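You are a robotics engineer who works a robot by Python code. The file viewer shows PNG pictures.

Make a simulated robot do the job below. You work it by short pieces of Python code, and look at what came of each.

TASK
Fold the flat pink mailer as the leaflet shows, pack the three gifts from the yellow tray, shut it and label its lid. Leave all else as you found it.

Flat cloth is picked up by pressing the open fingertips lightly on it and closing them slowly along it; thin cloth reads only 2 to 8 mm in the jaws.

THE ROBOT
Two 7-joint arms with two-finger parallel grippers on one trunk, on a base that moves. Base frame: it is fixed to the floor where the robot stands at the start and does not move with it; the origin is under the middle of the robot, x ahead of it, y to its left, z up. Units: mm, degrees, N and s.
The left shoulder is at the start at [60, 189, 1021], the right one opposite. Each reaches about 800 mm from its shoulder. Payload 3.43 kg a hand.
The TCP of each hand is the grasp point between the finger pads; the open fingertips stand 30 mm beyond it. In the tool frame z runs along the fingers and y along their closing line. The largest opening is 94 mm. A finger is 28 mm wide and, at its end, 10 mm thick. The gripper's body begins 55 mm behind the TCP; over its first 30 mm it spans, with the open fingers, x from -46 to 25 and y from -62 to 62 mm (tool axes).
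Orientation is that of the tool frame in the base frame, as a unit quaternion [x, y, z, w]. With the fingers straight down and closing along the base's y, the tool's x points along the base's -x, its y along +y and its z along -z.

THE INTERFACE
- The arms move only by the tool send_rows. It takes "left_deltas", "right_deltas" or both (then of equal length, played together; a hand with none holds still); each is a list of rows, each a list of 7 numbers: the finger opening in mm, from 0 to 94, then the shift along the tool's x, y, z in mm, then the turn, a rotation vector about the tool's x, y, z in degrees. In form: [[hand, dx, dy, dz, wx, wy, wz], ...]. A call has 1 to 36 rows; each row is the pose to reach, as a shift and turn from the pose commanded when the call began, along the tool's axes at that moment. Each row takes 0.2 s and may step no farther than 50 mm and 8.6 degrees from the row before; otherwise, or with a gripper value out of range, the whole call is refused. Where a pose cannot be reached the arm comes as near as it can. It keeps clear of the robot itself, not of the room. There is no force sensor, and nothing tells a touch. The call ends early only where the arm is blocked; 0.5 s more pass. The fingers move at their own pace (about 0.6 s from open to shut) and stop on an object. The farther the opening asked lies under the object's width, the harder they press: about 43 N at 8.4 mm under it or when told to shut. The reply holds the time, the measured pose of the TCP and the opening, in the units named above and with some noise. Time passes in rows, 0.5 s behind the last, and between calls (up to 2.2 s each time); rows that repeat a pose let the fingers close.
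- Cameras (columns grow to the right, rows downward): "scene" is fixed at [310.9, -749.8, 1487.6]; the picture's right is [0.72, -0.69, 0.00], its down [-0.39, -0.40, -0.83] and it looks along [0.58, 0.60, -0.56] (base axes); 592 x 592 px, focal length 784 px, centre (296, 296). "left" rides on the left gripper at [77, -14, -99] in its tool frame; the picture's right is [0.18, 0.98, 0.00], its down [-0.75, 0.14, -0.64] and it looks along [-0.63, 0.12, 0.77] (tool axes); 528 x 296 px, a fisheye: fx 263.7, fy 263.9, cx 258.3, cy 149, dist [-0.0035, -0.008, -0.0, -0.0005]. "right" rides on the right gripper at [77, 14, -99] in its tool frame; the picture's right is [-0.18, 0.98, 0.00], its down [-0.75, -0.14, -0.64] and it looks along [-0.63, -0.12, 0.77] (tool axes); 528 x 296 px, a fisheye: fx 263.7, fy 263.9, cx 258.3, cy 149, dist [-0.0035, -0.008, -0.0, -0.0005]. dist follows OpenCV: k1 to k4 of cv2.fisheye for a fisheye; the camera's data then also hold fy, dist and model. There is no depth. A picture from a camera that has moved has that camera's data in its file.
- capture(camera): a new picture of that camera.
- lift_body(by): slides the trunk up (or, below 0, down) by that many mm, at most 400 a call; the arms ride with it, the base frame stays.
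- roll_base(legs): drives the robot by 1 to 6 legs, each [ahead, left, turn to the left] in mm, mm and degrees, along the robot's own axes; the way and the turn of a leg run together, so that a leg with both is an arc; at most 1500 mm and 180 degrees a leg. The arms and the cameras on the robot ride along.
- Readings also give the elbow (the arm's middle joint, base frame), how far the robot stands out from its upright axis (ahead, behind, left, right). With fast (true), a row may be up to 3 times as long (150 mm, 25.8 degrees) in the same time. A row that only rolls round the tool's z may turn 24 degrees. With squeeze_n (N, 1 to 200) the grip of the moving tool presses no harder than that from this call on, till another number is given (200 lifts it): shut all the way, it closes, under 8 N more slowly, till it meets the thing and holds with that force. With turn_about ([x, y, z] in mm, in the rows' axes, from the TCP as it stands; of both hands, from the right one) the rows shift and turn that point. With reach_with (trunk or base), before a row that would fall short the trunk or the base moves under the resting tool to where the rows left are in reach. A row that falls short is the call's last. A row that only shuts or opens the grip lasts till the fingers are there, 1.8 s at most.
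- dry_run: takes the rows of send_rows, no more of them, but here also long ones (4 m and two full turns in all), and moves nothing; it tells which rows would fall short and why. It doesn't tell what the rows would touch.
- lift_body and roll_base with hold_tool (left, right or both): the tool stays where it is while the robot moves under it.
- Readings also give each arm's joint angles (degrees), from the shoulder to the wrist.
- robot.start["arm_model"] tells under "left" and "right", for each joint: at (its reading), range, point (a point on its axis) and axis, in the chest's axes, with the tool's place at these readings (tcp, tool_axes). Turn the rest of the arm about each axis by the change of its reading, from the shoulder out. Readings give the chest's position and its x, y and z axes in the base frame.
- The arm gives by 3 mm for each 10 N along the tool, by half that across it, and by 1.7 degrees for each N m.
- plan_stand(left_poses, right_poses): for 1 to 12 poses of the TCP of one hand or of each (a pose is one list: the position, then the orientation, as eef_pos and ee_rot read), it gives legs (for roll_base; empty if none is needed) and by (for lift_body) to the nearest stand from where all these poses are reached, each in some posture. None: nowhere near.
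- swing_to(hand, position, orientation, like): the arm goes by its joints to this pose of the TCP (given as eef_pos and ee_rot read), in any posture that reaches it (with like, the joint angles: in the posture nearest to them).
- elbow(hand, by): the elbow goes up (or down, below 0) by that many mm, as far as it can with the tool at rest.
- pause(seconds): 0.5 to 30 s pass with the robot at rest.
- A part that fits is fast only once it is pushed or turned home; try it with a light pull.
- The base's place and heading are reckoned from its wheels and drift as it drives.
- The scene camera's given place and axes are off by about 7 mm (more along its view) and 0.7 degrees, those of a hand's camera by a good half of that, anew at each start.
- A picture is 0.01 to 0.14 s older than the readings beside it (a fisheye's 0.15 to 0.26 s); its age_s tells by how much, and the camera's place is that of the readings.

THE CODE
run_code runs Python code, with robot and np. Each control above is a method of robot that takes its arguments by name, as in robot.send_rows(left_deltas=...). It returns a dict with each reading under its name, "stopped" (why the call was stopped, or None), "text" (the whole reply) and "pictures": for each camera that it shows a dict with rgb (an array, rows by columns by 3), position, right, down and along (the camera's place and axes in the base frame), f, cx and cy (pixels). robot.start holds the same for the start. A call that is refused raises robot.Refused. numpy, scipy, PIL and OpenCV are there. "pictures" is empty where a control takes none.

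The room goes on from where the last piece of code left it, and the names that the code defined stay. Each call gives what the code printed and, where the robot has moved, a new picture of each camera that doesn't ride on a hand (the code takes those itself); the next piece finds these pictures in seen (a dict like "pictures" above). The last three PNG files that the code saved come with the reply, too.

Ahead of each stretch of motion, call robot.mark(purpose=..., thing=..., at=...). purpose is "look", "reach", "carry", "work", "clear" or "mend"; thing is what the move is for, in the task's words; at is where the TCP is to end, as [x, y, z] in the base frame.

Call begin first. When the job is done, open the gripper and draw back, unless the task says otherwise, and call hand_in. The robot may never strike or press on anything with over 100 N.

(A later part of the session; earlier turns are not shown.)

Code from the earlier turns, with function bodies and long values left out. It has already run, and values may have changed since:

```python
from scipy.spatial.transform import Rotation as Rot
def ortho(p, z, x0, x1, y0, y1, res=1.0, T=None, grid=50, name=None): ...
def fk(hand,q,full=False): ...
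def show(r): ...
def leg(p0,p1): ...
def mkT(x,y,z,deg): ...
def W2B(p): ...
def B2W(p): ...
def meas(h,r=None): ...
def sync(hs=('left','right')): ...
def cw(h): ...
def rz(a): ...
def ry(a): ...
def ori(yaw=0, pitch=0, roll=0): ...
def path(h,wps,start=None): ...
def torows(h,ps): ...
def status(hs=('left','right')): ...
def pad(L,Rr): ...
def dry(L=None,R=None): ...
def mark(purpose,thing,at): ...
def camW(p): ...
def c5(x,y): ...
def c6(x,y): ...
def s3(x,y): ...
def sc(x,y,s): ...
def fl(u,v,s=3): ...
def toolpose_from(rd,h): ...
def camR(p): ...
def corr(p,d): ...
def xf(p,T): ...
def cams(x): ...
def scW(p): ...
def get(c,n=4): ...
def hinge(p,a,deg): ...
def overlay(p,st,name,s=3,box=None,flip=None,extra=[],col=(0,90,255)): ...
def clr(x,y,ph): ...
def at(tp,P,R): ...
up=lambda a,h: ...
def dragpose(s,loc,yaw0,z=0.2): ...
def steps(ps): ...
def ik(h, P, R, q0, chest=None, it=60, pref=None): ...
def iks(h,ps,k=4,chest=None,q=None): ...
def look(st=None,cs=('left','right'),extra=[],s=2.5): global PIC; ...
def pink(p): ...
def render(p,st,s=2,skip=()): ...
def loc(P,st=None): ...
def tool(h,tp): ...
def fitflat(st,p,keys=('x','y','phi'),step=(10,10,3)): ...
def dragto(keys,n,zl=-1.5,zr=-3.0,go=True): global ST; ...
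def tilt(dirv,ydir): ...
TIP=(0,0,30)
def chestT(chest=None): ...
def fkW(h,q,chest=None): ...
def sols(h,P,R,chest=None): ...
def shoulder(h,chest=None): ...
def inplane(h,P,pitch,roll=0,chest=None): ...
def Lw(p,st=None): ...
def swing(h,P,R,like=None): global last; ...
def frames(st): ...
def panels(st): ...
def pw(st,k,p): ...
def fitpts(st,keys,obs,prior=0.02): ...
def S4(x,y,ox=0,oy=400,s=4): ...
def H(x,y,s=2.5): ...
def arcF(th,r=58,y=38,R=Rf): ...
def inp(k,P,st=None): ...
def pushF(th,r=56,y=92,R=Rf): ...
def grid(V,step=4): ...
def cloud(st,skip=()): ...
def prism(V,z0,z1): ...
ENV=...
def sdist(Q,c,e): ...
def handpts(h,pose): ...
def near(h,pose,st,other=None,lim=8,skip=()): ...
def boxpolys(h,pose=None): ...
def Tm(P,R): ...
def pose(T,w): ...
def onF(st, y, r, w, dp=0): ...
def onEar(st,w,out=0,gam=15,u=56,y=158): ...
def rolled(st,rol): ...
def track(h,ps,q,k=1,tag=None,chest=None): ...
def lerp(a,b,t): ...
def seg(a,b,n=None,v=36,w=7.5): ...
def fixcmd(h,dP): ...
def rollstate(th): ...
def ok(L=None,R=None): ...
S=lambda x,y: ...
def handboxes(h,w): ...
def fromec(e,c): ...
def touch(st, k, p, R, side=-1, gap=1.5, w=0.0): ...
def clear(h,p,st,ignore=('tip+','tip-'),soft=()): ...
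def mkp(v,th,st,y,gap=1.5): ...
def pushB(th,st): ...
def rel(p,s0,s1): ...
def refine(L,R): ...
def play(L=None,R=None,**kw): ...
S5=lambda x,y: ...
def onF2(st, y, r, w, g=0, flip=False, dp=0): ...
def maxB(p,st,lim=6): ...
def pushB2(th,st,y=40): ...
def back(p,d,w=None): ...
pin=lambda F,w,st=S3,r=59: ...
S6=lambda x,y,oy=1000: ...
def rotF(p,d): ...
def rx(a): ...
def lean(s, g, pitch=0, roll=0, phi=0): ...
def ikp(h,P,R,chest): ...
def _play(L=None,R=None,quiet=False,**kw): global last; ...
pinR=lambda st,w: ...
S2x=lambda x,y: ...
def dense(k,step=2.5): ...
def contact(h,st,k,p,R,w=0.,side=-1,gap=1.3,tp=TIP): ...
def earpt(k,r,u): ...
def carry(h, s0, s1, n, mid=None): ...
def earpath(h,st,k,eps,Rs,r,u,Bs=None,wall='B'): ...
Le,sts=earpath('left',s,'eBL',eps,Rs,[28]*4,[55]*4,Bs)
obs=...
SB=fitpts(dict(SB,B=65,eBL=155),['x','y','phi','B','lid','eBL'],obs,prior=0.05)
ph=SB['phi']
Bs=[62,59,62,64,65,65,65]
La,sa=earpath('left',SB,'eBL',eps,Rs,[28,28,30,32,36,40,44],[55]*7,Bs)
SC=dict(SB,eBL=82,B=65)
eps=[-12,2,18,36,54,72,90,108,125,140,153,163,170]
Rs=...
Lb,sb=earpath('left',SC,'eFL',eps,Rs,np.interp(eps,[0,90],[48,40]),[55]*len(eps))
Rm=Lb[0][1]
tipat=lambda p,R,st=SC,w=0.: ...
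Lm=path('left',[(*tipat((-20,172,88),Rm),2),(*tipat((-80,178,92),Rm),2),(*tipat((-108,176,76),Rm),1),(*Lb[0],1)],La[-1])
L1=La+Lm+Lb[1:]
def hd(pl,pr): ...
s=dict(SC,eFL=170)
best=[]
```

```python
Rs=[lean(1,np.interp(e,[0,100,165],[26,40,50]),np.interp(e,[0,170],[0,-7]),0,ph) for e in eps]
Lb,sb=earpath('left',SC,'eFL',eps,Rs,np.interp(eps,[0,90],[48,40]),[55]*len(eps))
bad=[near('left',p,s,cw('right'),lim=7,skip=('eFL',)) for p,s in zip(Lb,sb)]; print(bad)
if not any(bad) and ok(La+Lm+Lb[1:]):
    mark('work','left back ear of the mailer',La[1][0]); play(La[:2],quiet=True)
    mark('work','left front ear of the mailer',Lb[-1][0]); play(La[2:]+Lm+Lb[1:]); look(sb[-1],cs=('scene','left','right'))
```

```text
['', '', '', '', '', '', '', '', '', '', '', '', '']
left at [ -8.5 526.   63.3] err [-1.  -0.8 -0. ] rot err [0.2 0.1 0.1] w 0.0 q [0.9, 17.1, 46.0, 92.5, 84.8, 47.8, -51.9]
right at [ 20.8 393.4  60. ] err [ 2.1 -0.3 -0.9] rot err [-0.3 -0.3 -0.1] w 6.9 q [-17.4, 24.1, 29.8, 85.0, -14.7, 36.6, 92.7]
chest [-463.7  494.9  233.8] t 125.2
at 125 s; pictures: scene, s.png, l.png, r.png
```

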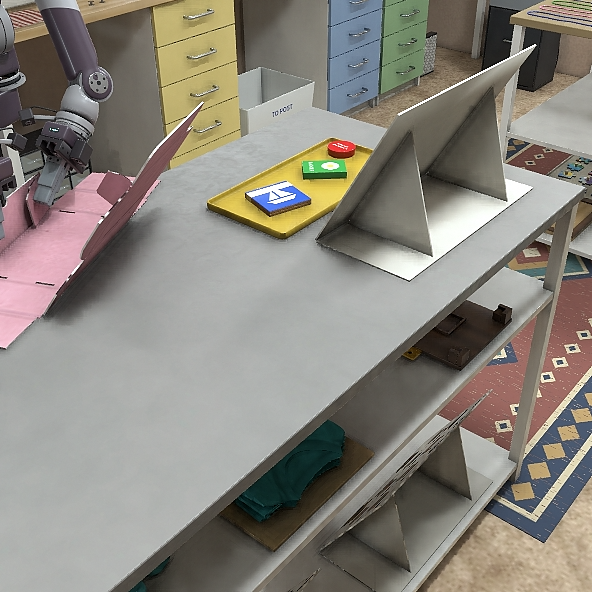

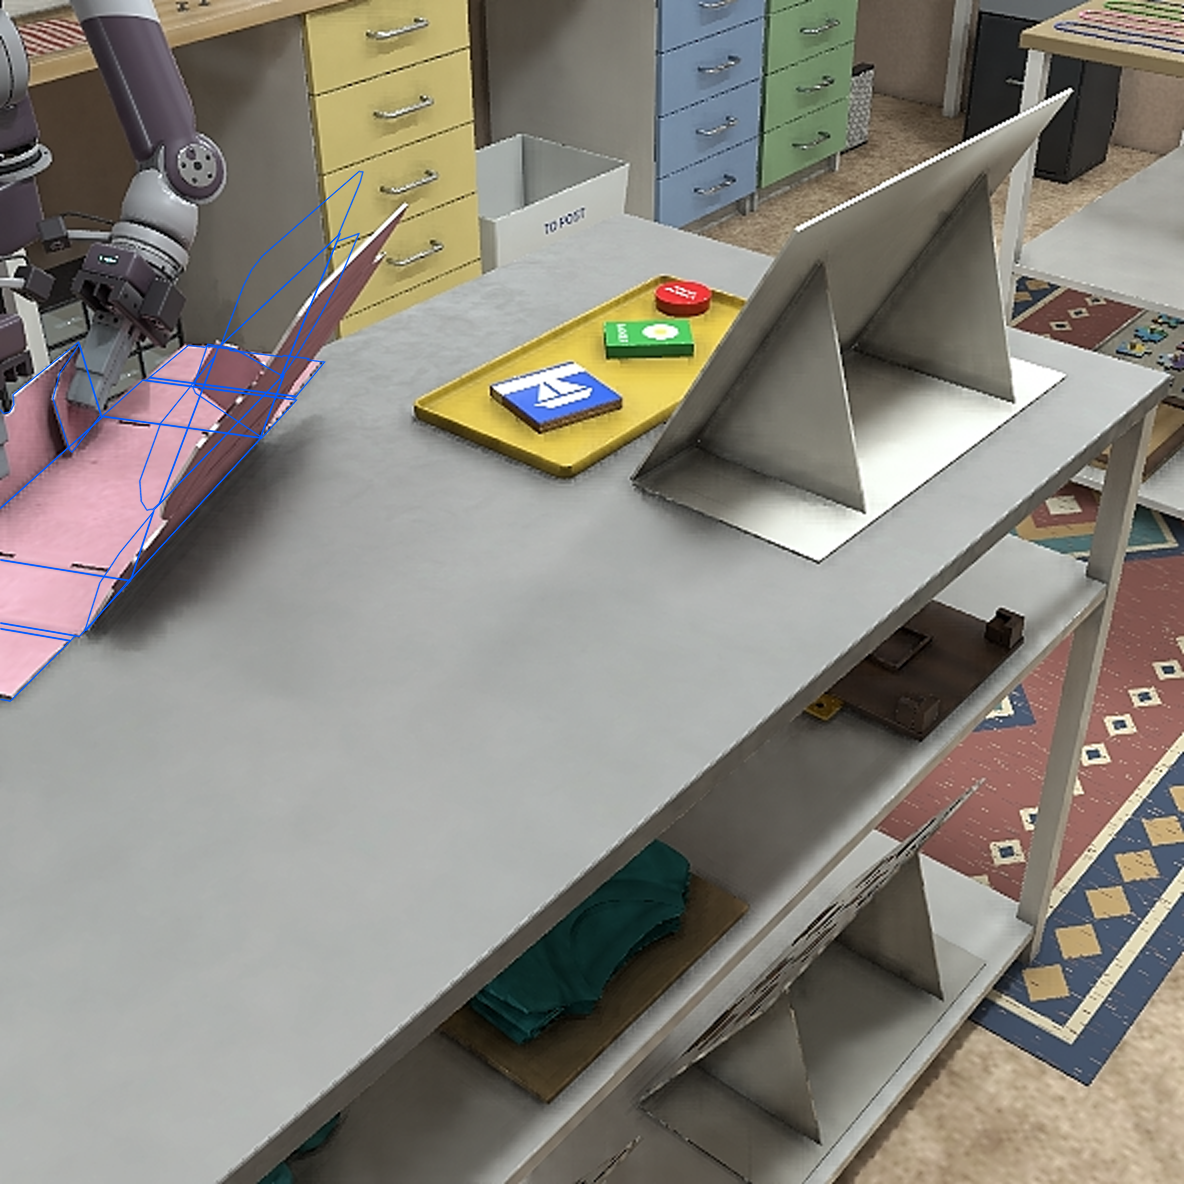

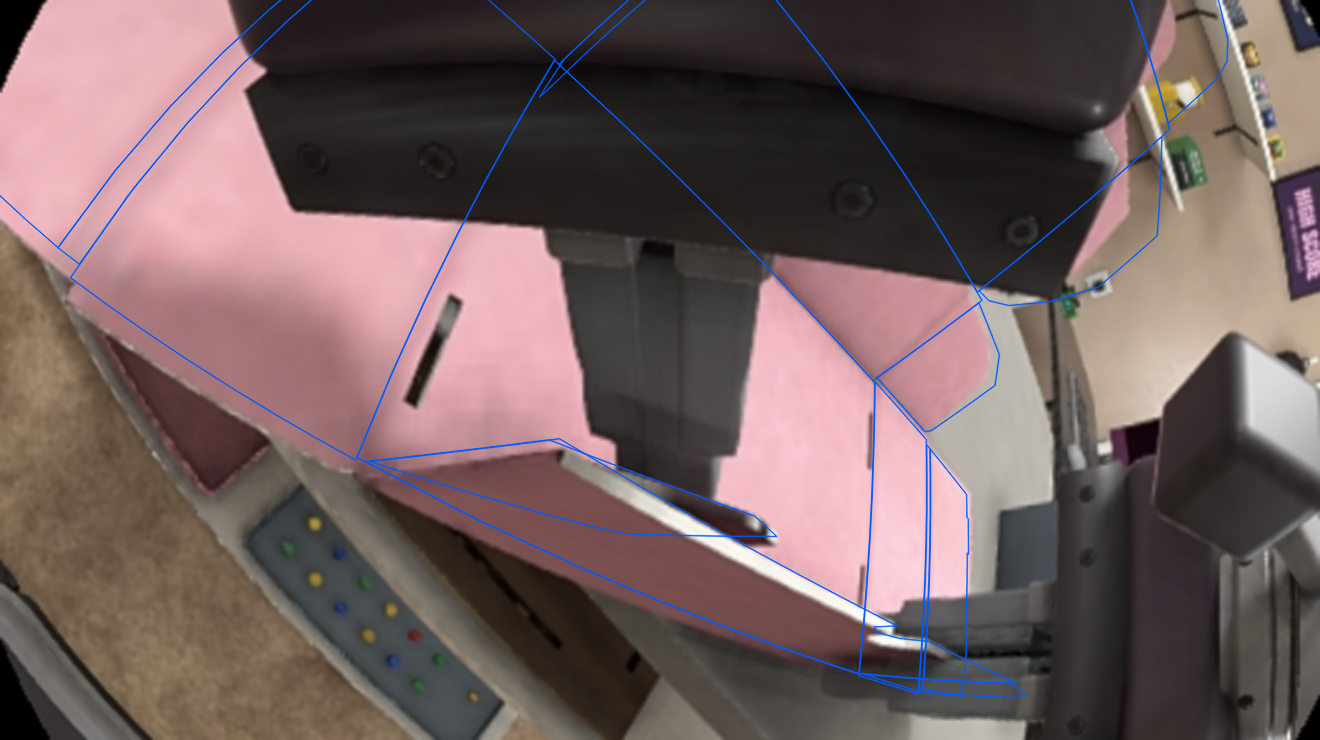

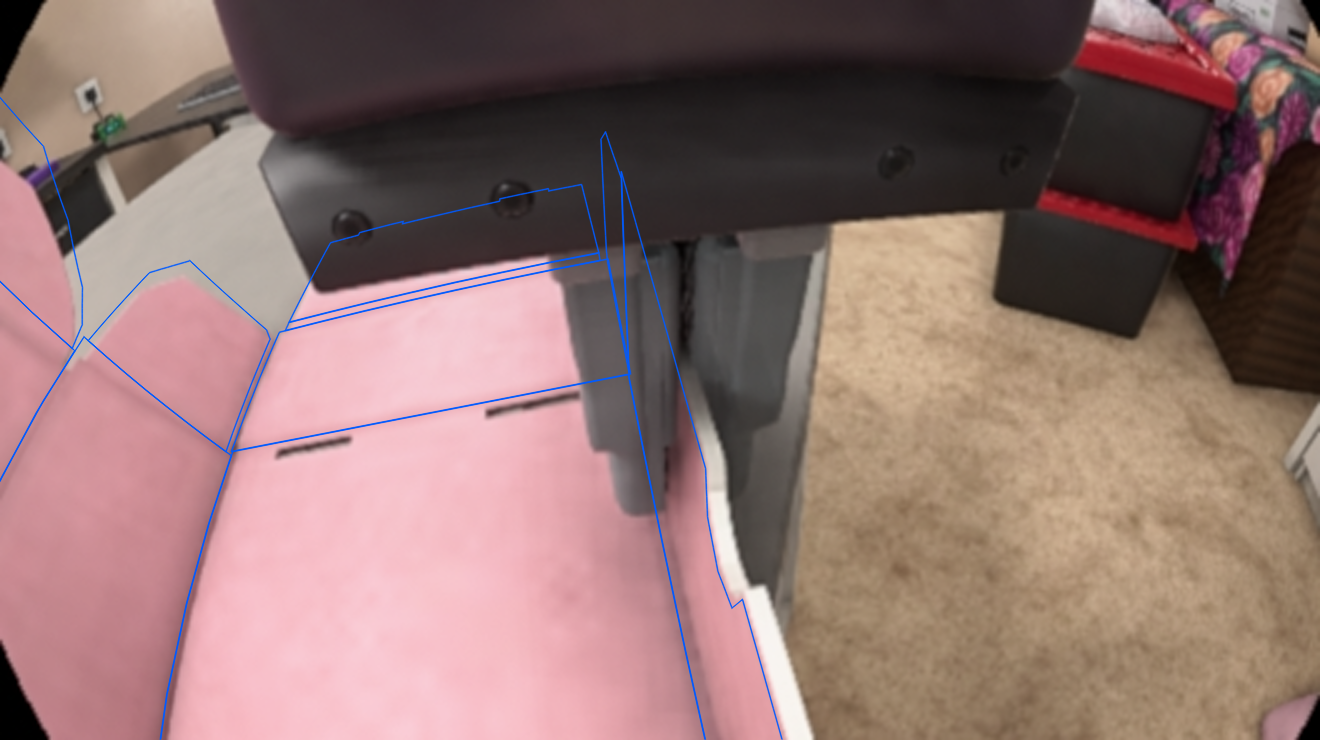

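```python
obs=[('scene','tuck',(374,94),S2x(407,205)),('scene','dL',(278,175),S2x(384,255)),('scene','iL',(73,275.5),S2x(323,361)),('scene','iR',(73,-275.5),S2x(8,696)),('scene','eBL',(135,191.5),S2x(217,346)),('scene','eBL',(83,190),S2x(196,384)),
('left','base',(-28,112.3),H(455,299)),('left','base',(-55,112.3),H(412,404)),('left','B',(153.7,-110),H(972,287)),('left','oL',(-79.5,194.5),H(67,300)),
('right','F',(-153.7,11),H(758,588)),('right','eBR',(135,-191.5),H(185,277)),('right','B',(153.7,-112),H(70,365)),
('right','base',(55,-112.3),H(278,455)),('right','base',(28,-112.3),H(351,440)),('right','base',(-28,-112.3),H(486,413))]
SC=fitpts(dict(SC,B=55),['x','y','phi','B','lid','F','eBL'],obs,prior=0.05)
def roller(s,st,vo,zo,g,w,pt=0,x=0.):
    # outer fingertip's inner corner at (vo,zo); s=+1 left side, -1 right side
    R=lean(s,g,pt,0,st['phi']); return (at((0,s*w/2,30),Lw((x,s*vo,zo),st),R),R,w)
for ph,cx in((-10,50),(-20,60)):
  for ch in([-463,495,234],[-463,495,300]):
    st=dict(x=cx,y=455,phi=ph,z=1.8,F=66,B=56,eFL=82,eBL=82); print(ph,ch)
    K=[('right','eB0',contact('right',st,'eBR',earpt('eBR',44,58),lean(-1,45,2,-40,ph))),('right','eF0',contact('right',st,'eFR',earpt('eFR',48,55),lean(-1,26,0,0,ph))),
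       ('right','under',roller(-1,st,262,-22,45,0,8,-25)),('right','k0',roller(-1,st,121,70,50,46,8)),('right','k4',roller(-1,st,121,36,0,28)),
       ('left','C1a',(at(TIP,Lw((7,126,87),st),lean(1,0,0,90,ph)),lean(1,0,0,90,ph),0)),('left','base',(at(TIP,Lw((5,30,0),st),lean(1,0,0,90,ph)),lean(1,0,0,90,ph),0))]
    for h,k,p in K:
        q,e=ik(h,p[0],p[1],np.array([0,30,25,90,50*(k!='C1a'),40,-40 if h=='left' else 0.]),ch,it=40); print('   ',k,q.round().astype(int).tolist(),round(e,1))
```

```text
{'x': 77.1, 'y': 468.3, 'phi': 24.8, 'z': 1.8, 'F': 84.0, 'rol': 0, 'pit': 0, 'B': 55.1, 'lid': -0.3, 'oL': 0, 'oR': 0, 'eBR': -1.7, 'dR': 0, 'eBL': 84.2} res [0.9 1.3 1.5 2.3 3.  1.9 3.  3.7 2.9 1.7 0.5 1.3 1.3 1.4 3.5 1.1]
-10 [-463, 495, 234]
    eB0 [18, 68, -12, 79, 53, 55, -81] 40.9
    eF0 [17, 16, 25, 116, 47, 36, -51] 0.0
    under [37, 61, -9, 106, 56, 55, -72] 0.5
    k0 [16, 46, -11, 116, 70, 55, -60] 1.5
    k4 [-7, 32, 20, 84, 0, 44, 16] 0.0
    C1a [-11, 49, -12, 88, 0, 55, -88] 2.8
    base [-22, 45, 20, 65, 0, 50, -77] 0.0
-10 [-463, 495, 300]
    eB0 [19, 77, -12, 73, 54, 55, -84] 33.5
    eF0 [17, 23, 35, 109, 58, 31, -64] 0.0
    under [37, 52, 31, 75, 56, 55, -73] 0.0
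    k0 [17, 34, 31, 89, 72, 54, -64] 0.0
    k4 [-7, 38, 23, 82, 0, 36, 16] 0.0
    C1a [-11, 41, 19, 70, 0, 50, -88] 0.0
    base [-22, 52, 22, 62, 0, 44, -77] 0.0
-20 [-463, 495, 234]
    eB0 [22, 65, -12, 86, 57, 55, -81] 14.8
    eF0 [12, 10, 29, 123, 61, 30, -51] 0.0
    under [39, 33, 35, 96, 67, 50, -77] 0.0
    k0 [16, 21, 28, 103, 79, 50, -60] 0.0
    k4 [-8, 31, 20, 86, 0, 43, 27] 0.0
    C1a [-11, 52, -12, 82, 0, 55, -98] 14.8
    base [-21, 48, 19, 60, 0, 53, -87] 0.0
-20 [-463, 495, 300]
    eB0 [22, 75, -12, 79, 58, 55, -85] 7.2
    eF0 [12, 14, 44, 112, 77, 27, -69] 0.0
    under [39, 43, 40, 86, 71, 48, -83] 0.0
    k0 [16, 28, 35, 97, 86, 49, -71] 0.0
    k4 [-8, 37, 24, 84, 0, 35, 27] 0.0
    C1a [-11, 51, 9, 65, 0, 55, -98] 0.0
    base [-21, 55, 21, 57, 0, 47, -87] 0.0
at 125 s; pictures: none, as the robot has not moved
```

```python
ph=SC['phi']; eps=[150,125,100,80]
Rs=[lean(1,np.interp(e,[80,165],[30,50]),np.interp(e,[80,170],[0,-7]),np.interp(e,[80,150],[14,3]),ph) for e in eps]
La,sa=earpath('left',SC,'eFL',eps,Rs,[42,46,52,60],[55]*4)
SD0=dict(SC,eFL=83,eBR=0,B=55); SD=dict(SD0,x=55,y=455,phi=-20,F=84)
Rv=lean(1,0,0,90,-20)
Rmid=La[-1][1]@Rot.from_rotvec(Rot.from_matrix(La[-1][1].T@Rv).as_rotvec()*0.62).as_matrix()
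Lb=path('left',[((0,625,125),None,0,1)],La[-1]); Lb=path('left',[((5,625,135),La[-1][1]@Rot.from_rotvec(Rot.from_matrix(La[-1][1].T@Rv).as_rotvec()*0.13).as_matrix(),10,2),((50,630,128),Rmid,60,7)],La[-1])
Rb,sts=carry('right',SD0,SD,7)
L1=La+Lb; R1=[cw('right')]*(len(L1)-7)+Rb; S1=sa+[SD0]*(len(Lb)-7)+sts
for pl,pr,s in zip(L1,R1,S1):
    C=cloud(s); e=[f'{k}/{o}' for k in('iL','iR','lid','dR','dL') for o in('tray','disp','label') if np.min(np.linalg.norm(C[k][::3,None]-ENV[o][None,::2],axis=2))<14]
    print(pl[0].round(),near('left',pl,s,pr,lim=10),e)
iks('left',L1,4); iks('right',R1,4); print(ok(L1,R1))
```

```text
[  0. 541.  68.] tip+/eFL:5 tip-/eFL:2 []
[  2. 561.  76.] tip+/eFL:7 tip-/eFL:2 []
[ -4. 577.  84.] tip+/eFL:9 tip-/eFL:2 []
[-17. 593.  93.] tip+/eFL:7 tip-/eFL:1 []
[ -6. 609. 114.]  []
[  5. 625. 135.]  []
[ 11. 626. 134.]  []
[ 16. 626. 133.]  []
[ 22. 627. 132.]  []
[ 28. 628. 132.]  []
[ 33. 628. 131.]  []
[ 39. 629. 130.]  ['iL/tray']
[ 44. 629. 129.]  ['iL/tray']
[ 50. 630. 128.]  []
left 3 [-17. 593.  93.] [  2.  21.  15. 115.  62.  31. -45.] 0.0
left 7 [ 16. 626. 133.] [  6.  24.  12.  99.  34.  48. -48.] 0.0
left 11 [ 39. 629. 130.] [  3.  32.   8.  89.  21.  55. -64.] 0.0
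left 13 [ 50. 630. 128.] [  1.  44. -12.  97.  16.  55. -74.] 3.6
right 3 [ 19. 394.  61.] [-17.  30.  19.  92. -15.  35.  93.] 0.0
right 7 [ 10. 398.  61.] [-18.  29.  18.  94. -15.  35. 100.] 0.0
right 11 [-29. 428.  61.] [-25.  29.  18.  97. -15.  39. 133.] 0.0
right 13 [-39. 443.  61.] [-27.  29.  17.  96. -13.  42. 146.] 0.0
False
at 125 s; pictures: scene
```

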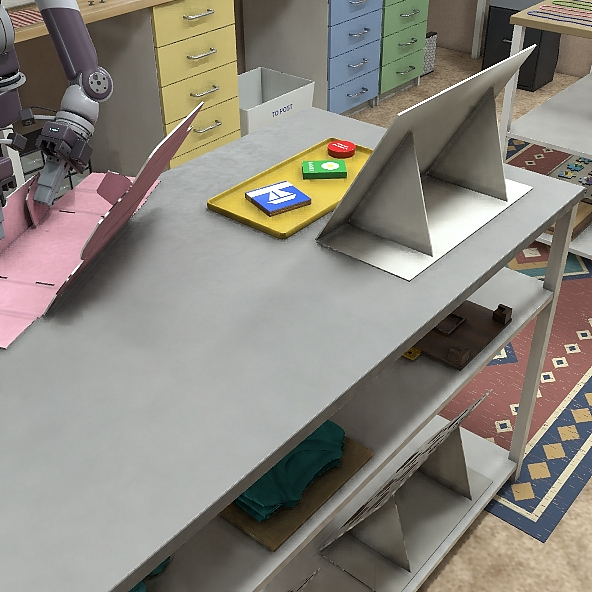

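```python
SD=dict(SD0,x=55,y=440,phi=-20,F=84)
Lb=path('left',[((-8,620,130),La[-1][1]@Rot.from_rotvec(Rot.from_matrix(La[-1][1].T@Rv).as_rotvec()*0.13).as_matrix(),10,2),((8,632,118),Rmid,60,7)],La[-1])
Rb,sts=carry('right',SD0,SD,7,lambda s,u:dict(s,y=SD0['y']+(SD['y']-SD0['y'])*min(1,u*1.5)))
L1=La+Lb+[Lb[-1]]; R1=[cw('right')]*(len(La+Lb)-7)+Rb+[(*Rb[-1][:2],24)]; S1=sa+[SD0]*(len(Lb)-7)+sts+[SD]
bad=[]
for pl,pr,s in zip(L1,R1,S1):
    C=cloud(s); e=[f'{k}/{o}' for k in('iL','iR','lid','dR','dL') for o in('tray','disp','label') if np.min(np.linalg.norm(C[k][::3,None]-ENV[o][None,::2],axis=2))<14]
    bad.append(near('left',pl,s,pr,lim=10,skip=('eFL',))+''.join(e))
print(bad)
if not any(bad) and ok(L1,R1):
    mark('carry','pink mailer',R1[-1][0])
    if play(L1,R1): look(SD,cs=('scene','left','right'))
```

```text
['', '', '', '', '', '', '', '', '', '', '', '', '', '', '']
left at [  7.4 632.  118.5] err [-0.6 -0.   0.5] rot err [-0.1  0.2  0.2] w 60.3 q [1.2, 19.2, 26.5, 85.5, 16.5, 53.1, -74.8]
right at [-40.4 430.5  60.2] err [-1.3  2.3 -0.7] rot err [-0.2  0.1 -0.3] w 24.0 q [-25.2, 20.3, 32.9, 87.5, -13.3, 43.8, 143.9]
chest [-463.7  495.2  233.8] t 128.7
at 129 s; pictures: scene, s.png, l.png, r.png
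```

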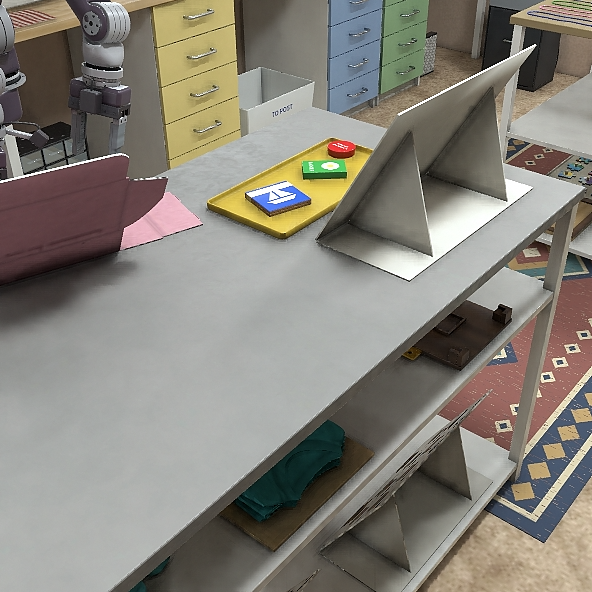

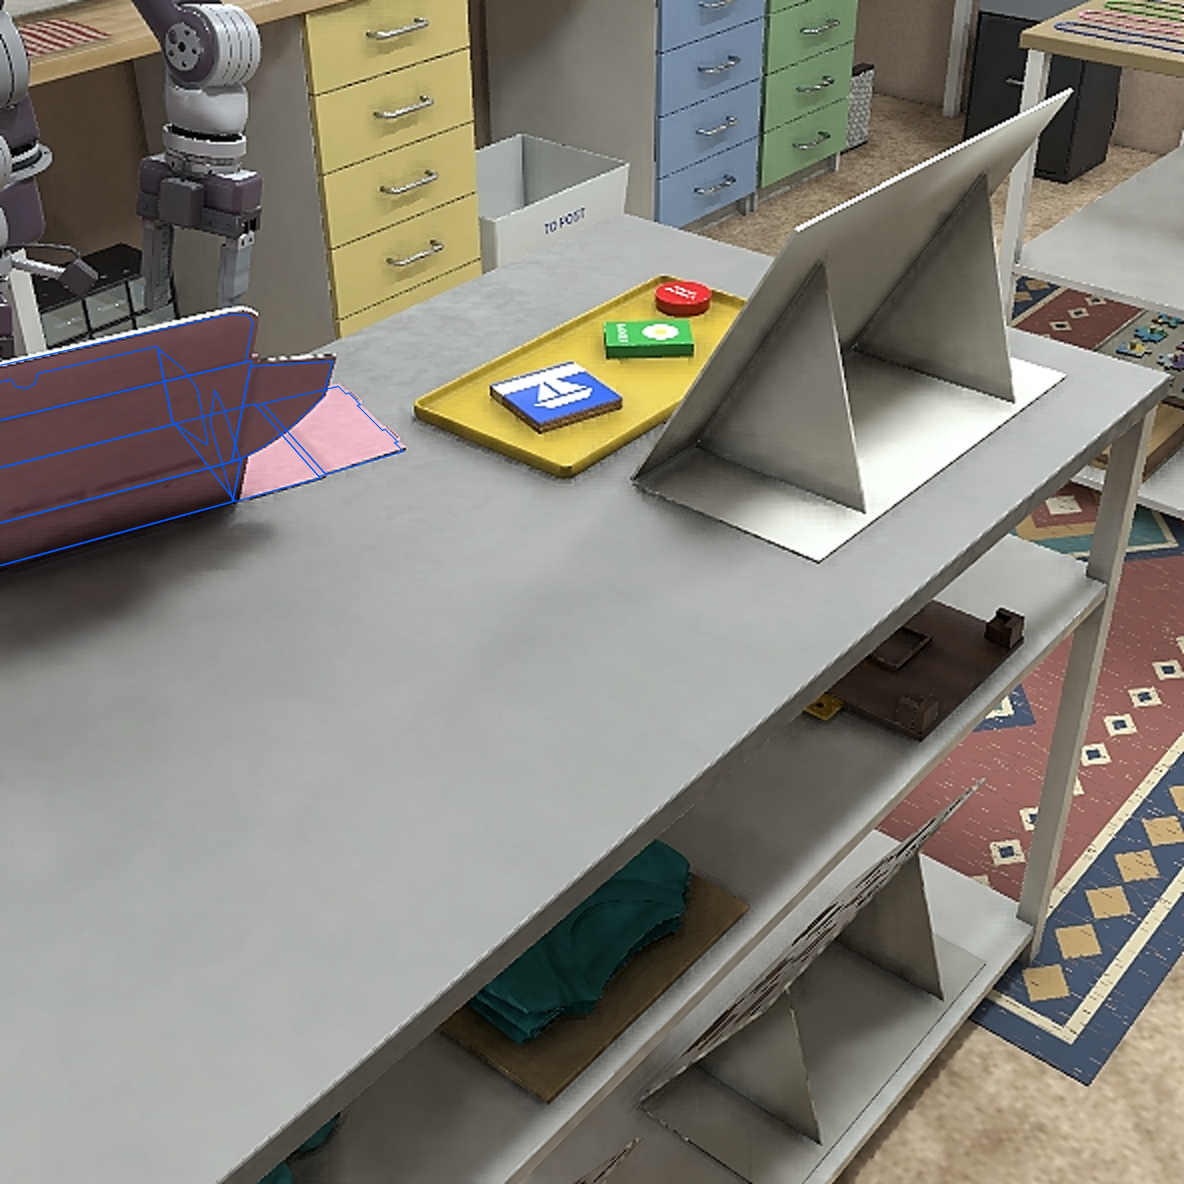

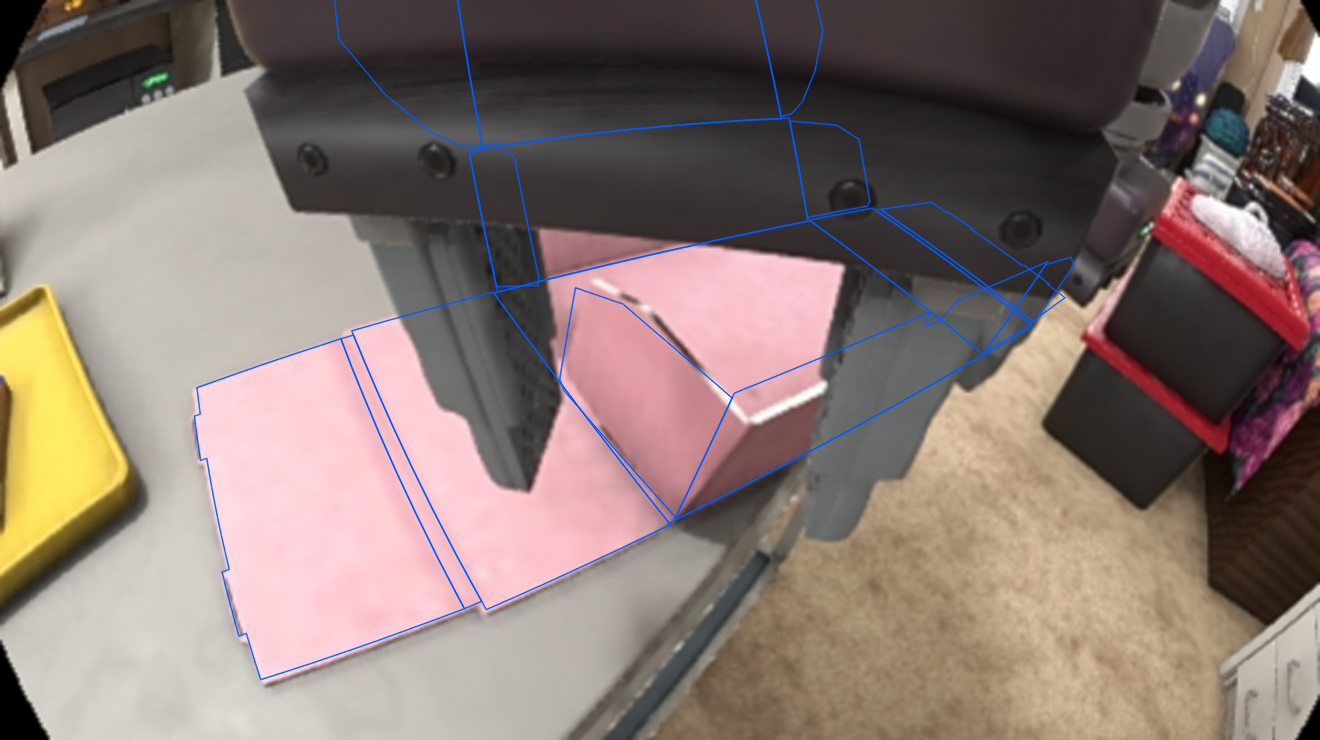

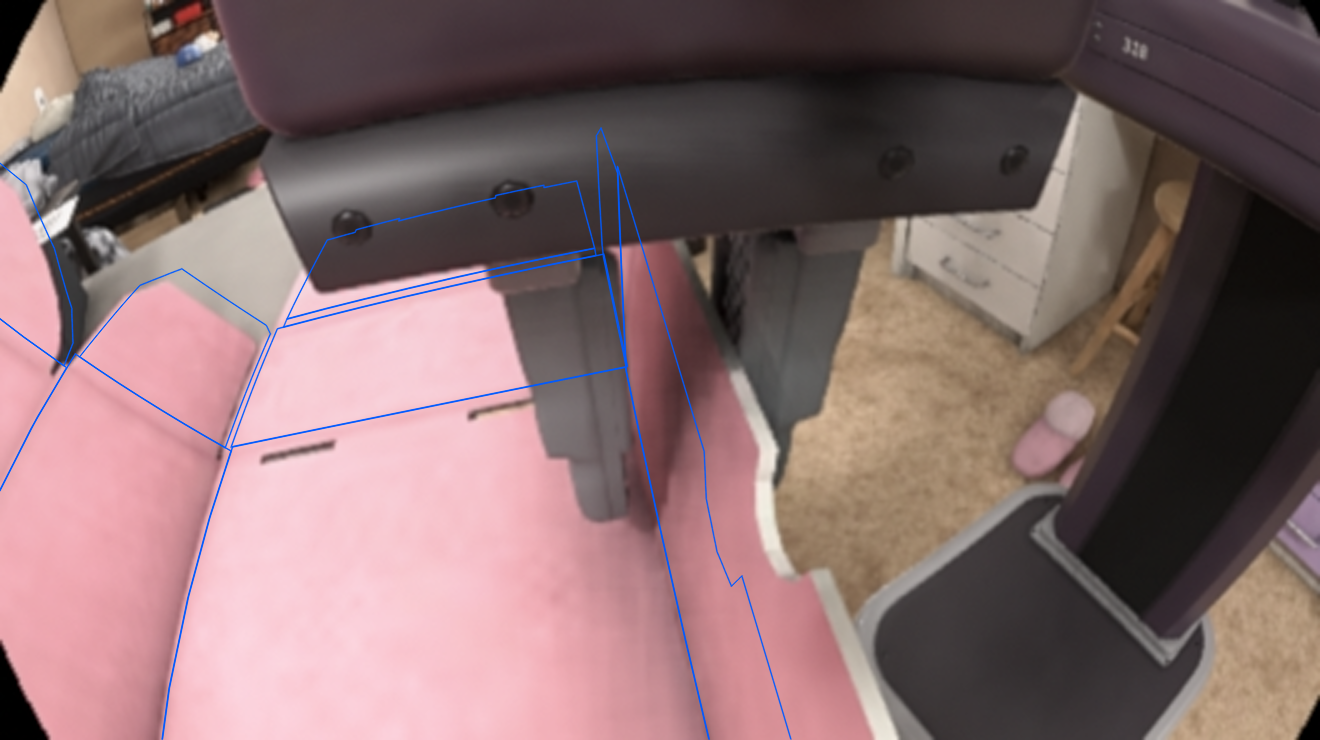

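```python
mark('clear','front wall of the mailer',cw('right')[0]+[0,0,80])
last=robot.lift_body(by=80); print(last['stopped']); sync(); status()
look(dict(SD,F=62),cs=('left','right'))
```

```text
None
left at [  8.8 632.  197.5] err [0. 0. 0.] rot err [0. 0. 0.] w 60.3 q [1.2, 19.5, 25.7, 86.1, 16.5, 53.0, -74.8]
right at [-38.5 428.5 140.7] err [0. 0. 0.] rot err [0. 0. 0.] w 23.9 q [-25.1, 21.0, 31.3, 88.6, -13.4, 43.5, 143.9]
chest [-462.4  495.1  314.8] t 130.3
at 130 s; pictures: scene, l.png, r.png
```

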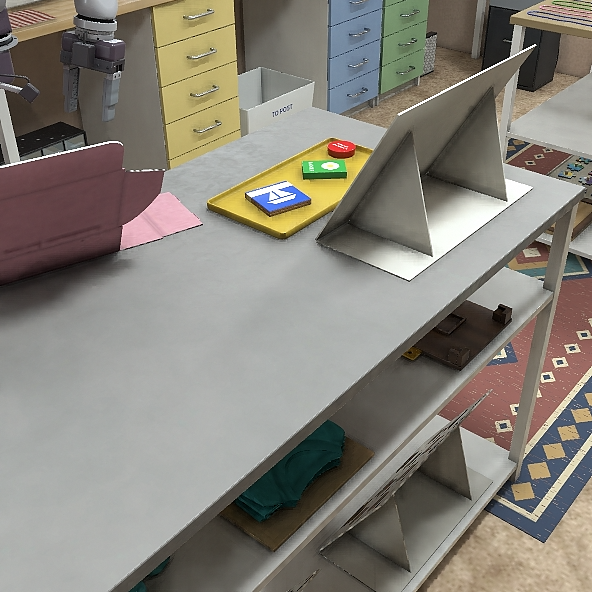

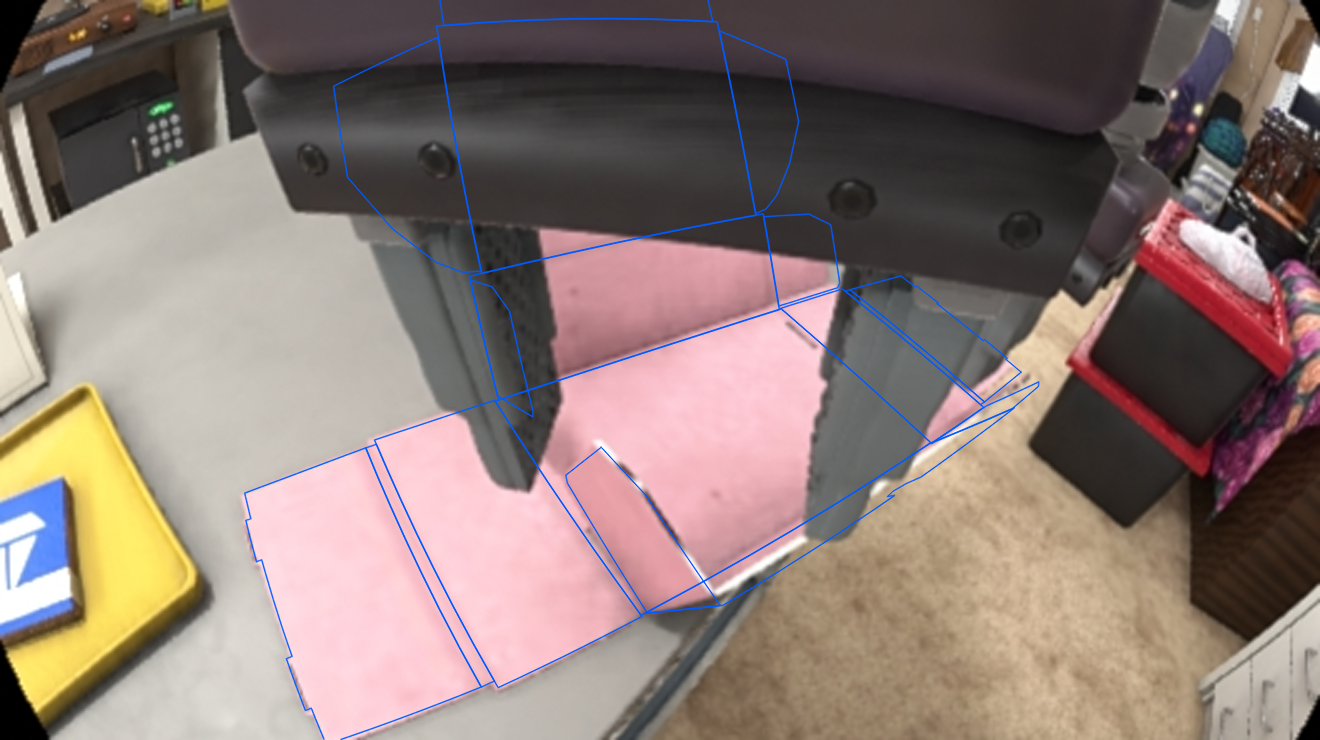

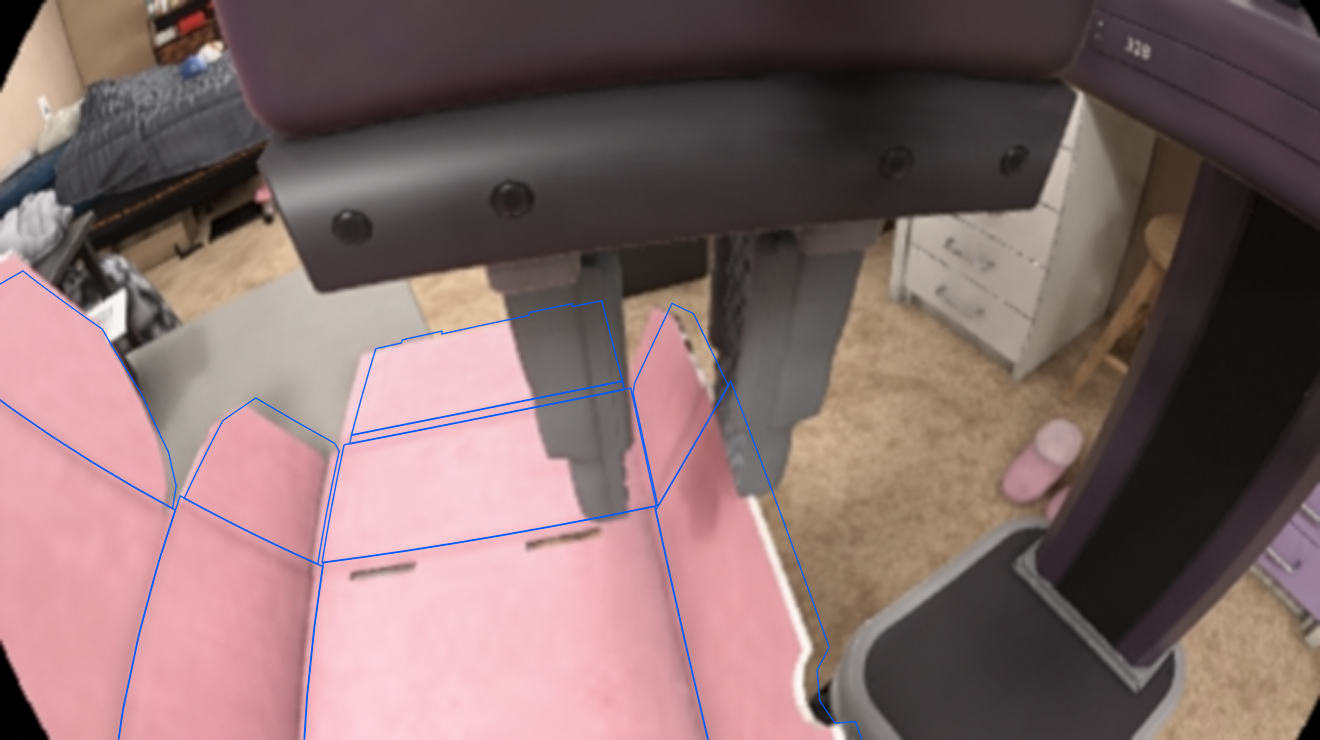

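```python
obs=[('scene','tuck',(374,94),(121,142.5)),('scene','dL',(278,175),(163.5,170)),('scene','iL',(73,275.5),(202,224.5)),('scene','iL',(-73,275.5),(168,192.5)),
('left','iL',(73,275.5),H(243,492)),('left','oL',(-79.5,194.5),H(497,689)),('left','oL',(79.5,194.5),H(374,438)),('left','eFL',(-135,191.5),H(598,442)),('left','F',(-153.7,116.2),H(714,595)),
('right','F',(-153.7,11),H(835,725)),('right','F',(-153.7,-11),H(806,652)),('right','eBR',(135,-191.5),H(247,405)),('right','B',(153.7,-112),H(170,505)),('right','eFR',(-135,-191.5),H(655,307)),('right','iR',(73,-275.5),H(361,353)),
('right','base',(55,-112.3),H(350,576)),('right','base',(28,-112.3),H(415,566)),('right','base',(-28,-112.3),H(526,546)),('right','base',(-55,-112.3),H(600,532))]
SD=fitpts(dict(SD,F=63,B=58),['x','y','phi','B','lid','F','eFL','eBR','eFR'],obs,prior=0.05); ph=SD['phi']
Rv=lean(1,0,0,90,ph)
def tipat(p,R,st,w=0.): return (at(TIP,Lw(p,st),R),R,w)
HOLD=(14,30)
Lp=path('left',[(*tipat((*HOLD,100),Rv,SD,80),7),(*tipat((*HOLD,12),Rv,SD,80),3),(*tipat((*HOLD,-3),Rv,SD,80),2)])
epsF=[-14,2,18,36,54,72,90,108,124,137,146]; Fs=SD['F']+np.interp(epsF,[0,18,50,95,146],[0,6,12,8,2])
RsF=[lean(-1,np.interp(e,[0,146],[26,32]),np.interp(e,[0,146],[4,-4]),0,ph) for e in epsF]
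Rf,sf=earpath('right',SD,'eFR',epsF,RsF,np.interp(epsF,[0,120],[48,28]),[55]*11,Fs,'F')
Rr=cw('right')[1]; Rh=Rr@Rot.from_rotvec(Rot.from_matrix(Rr.T@Rf[0][1]).as_rotvec()*0.8).as_matrix()
R0=path('right',[(*tipat((-140,-155,92),Rh,SD,0),9),(*Rf[0],3)])
for pl,pr in zip(*pad(Lp,R0)[:2]): print(near('left',pl,SD,pr,lim=8),'|',near('right',pr,SD,pl,lim=8))
for p,s in zip(Rf,sf): print(s['eFR'],loc(p[0]+p[1]@TIP,SD).round(),near('right',p,s,Lp[-1],lim=8,skip=('eFR',)),'|',near('left',Lp[-1],s,lim=8,skip=('base',)))
iks('left',Lp,4); iks('right',R0+Rf[1:],3); print(ok(Lp,R0+Rf[1:]),len(Lp),len(R0))
```

```text
{'x': 59.0, 'y': 440.4, 'phi': -19.0, 'z': 1.8, 'F': 64.0, 'rol': 0, 'pit': 0, 'B': 60.6, 'lid': -1.9, 'oL': 0, 'oR': 0, 'eBR': -2.8, 'dR': 0, 'eBL': 84.2, 'eFL': 84.7, 'eFR': -0.7} res [2.6 1.7 0.4 0.7 2.1 0.6 2.3 0.6 1.6 0.8 0.5 1.1 0.5 0.5 1.1 2.  2.9 1.
 4.1]
 | 
 | 
 | 
 | 
 | 
 | 
 | 
 | 
 | 
 | 
tip+/base:3 tip-/base:3 tip+/table:4 tip-/table:4 | 
tip+/base:-3 tip-/base:-5 tip+/table:-4 tip-/table:-4 | 
tip+/base:-3 tip-/base:-5 tip+/table:-4 tip-/table:-4 | 
-14 [-133. -164.   29.]  | tip+/table:-4 tip-/table:-4
2 [-118. -172.   36.]  | tip+/table:-4 tip-/table:-4
18 [ -96. -175.   43.]  | tip+/table:-4 tip-/table:-4
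36 [ -74. -171.   47.]  | tip+/table:-4 tip-/table:-4
54 [ -55. -162.   48.]  | tip+/table:-4 tip-/table:-4
72 [ -42. -146.   50.]  | tip+/table:-4 tip-/table:-4
90 [ -36. -126.   50.]  | tip+/table:-4 tip-/table:-4
108 [ -36. -111.   49.]  | tip+/table:-4 tip-/table:-4
124 [-39. -97.  47.]  | tip+/table:-4 tip-/table:-4
137 [-46. -85.  46.]  | tip+/table:-4 tip-/table:-4
146 [-52. -78.  45.]  | tip+/table:-4 tip-/table:-4
left 3 [ 51. 536. 159.] [-14.  36.  19.  74.   7.  52. -79.] 0.0
left 7 [ 82. 464. 101.] [-23.  55.  11.  60.  -0.  53. -85.] 0.0
left 11 [ 82. 464.  27.] [-23.  57.  31.  41.  -0.  52. -85.] 0.0
right 2 [-66. 399. 134.] [-21.  21.  18. 115. -19.  21. 126.] 0.0
right 5 [-94. 370. 128.] [-13.  14.  23. 126.  10.   4.  69.] 0.0
right 8 [-122.  341.  122.] [  0.  -7.  51. 117.  75.  13. -29.] 0.0
right 11 [-128.  322.   77.] [ 11.  20.  33. 126. 108.  24. -95.] 0.0
right 14 [-95. 294.  70.] [ 17.  34.  17. 125.  88.  27. -86.] 0.0
right 17 [-34. 302.  76.] [ 14.  37.  17. 109.  65.  32. -58.] 0.0
right 20 [-13. 346.  73.] [  8.  38.  21. 101.  64.  35. -50.] 0.0
right 22 [-19. 367.  70.] [  5.  38.  23. 101.  67.  35. -51.] 0.0
True 12 13
at 130 s; pictures: scene
```

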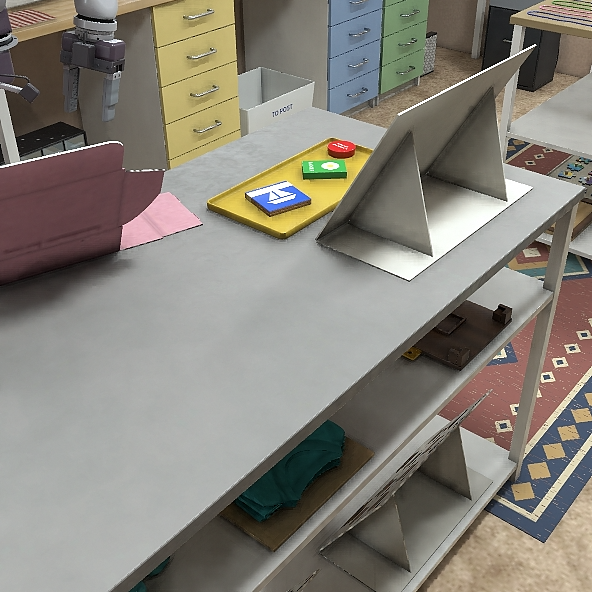

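```python
HOLD=(8,30)
Lp=path('left',[(*tipat((*HOLD,100),Rv,SD,80),7),(*tipat((*HOLD,12),Rv,SD,80),3),(*tipat((*HOLD,-3),Rv,SD,80),2)])
RsF=[lean(-1,np.interp(e,[0,146],[27,32]),np.interp(e,[0,146],[-6,-4]),0,ph) for e in epsF]
Rf,sf=earpath('right',SD,'eFR',epsF,RsF,np.interp(epsF,[0,120],[46,28]),[55]*11,Fs,'F')
R0=path('right',[(*tipat((-105,-105,105),lean(-1,10,-10,50,ph),SD,0),5),(*tipat((-142,-158,88),lean(-1,24,-8,12,ph),SD,0),5),(*Rf[0],3)])
bad=[near('right',pr,SD,pl,lim=7) for pl,pr in zip(*pad(Lp,R0)[:2])]+[near('right',p,s,Lp[-1],lim=7,skip=('eFR',)) for p,s in zip(Rf,sf)]; print(bad)
iks('right',R0+Rf[1:],2); print(len(Lp),len(R0),[loc(p[0]+p[1]@TIP,SD).round().tolist() for p in Rf[:4]])
```

```text
['', '', '', '', '', '', '', '', '', '', '', '', '', '', '', '', '', '', '', '', '', '', '', '', '', '']
right 1 [-49. 409. 138.] [-19.  24.  20. 103.  -3.  34. 116.] 0.0
right 3 [-60. 389. 136.] [-12.  24.  17. 108.  11.  32.  83.] 0.0
right 5 [-71. 369. 134.] [ -5.  25.  17. 109.  22.  36.  52.] 0.0
right 7 [-90. 354. 128.] [ -0.  23.  17. 116.  33.  31.  25.] 0.0
right 9 [-108.  339.  121.] [  5.  22.  18. 121.  45.  29.  -6.] 0.0
right 11 [-127.  324.  115.] [ 12.  23.  18. 125.  54.  31. -35.] 0.0
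right 13 [-127.  321.   72.] [ 14.  30.  23. 122.  69.  28. -62.] 0.0
right 15 [-116.  304.   57.] [ 17.  35.  21. 119.  69.  29. -69.] 0.0
right 17 [-68. 288.  72.] [ 18.  37.  18. 110.  56.  35. -54.] 0.0
right 19 [-31. 300.  75.] [ 15.  38.  20. 102.  54.  38. -47.] 0.0
right 21 [-14. 332.  74.] [ 10.  38.  22.  98.  58.  38. -46.] 0.0
right 23 [-15. 359.  72.] [  6.  37.  23.  99.  64.  36. -48.] 0.0
right 24 [-19. 367.  70.] [  5.  37.  24. 100.  67.  35. -50.] 0.0
12 15 [[-140.0, -162.0, 23.0], [-124.0, -172.0, 31.0], [-98.0, -176.0, 41.0], [-74.0, -172.0, 46.0]]
at 130 s; pictures: none, as the robot has not moved
```

```python
if ok(Lp,R0+Rf[1:]):
    mark('work','right front ear of the mailer',Rf[-1][0]); play(Lp,R0+Rf[1:]); look(sf[-1],cs=('left','right'))
```

```text
left at [ 76.4 464.6  33.1] err [ 0.1 -1.6  6.1] rot err [ 0.1 -0.1 -0.3] w 80.3 q [-23.0, 58.3, 20.0, 54.1, -0.1, 47.5, -84.5]
right at [-18.5 369.2  72.2] err [0.  1.8 2.3] rot err [ 0.1 -0.3  0.6] w 0.0 q [4.8, 18.5, 58.3, 75.0, 56.1, 40.0, -36.9]
chest [-463.1  493.9  313.6] t 136.5
at 137 s; pictures: scene, l.png, r.png
```

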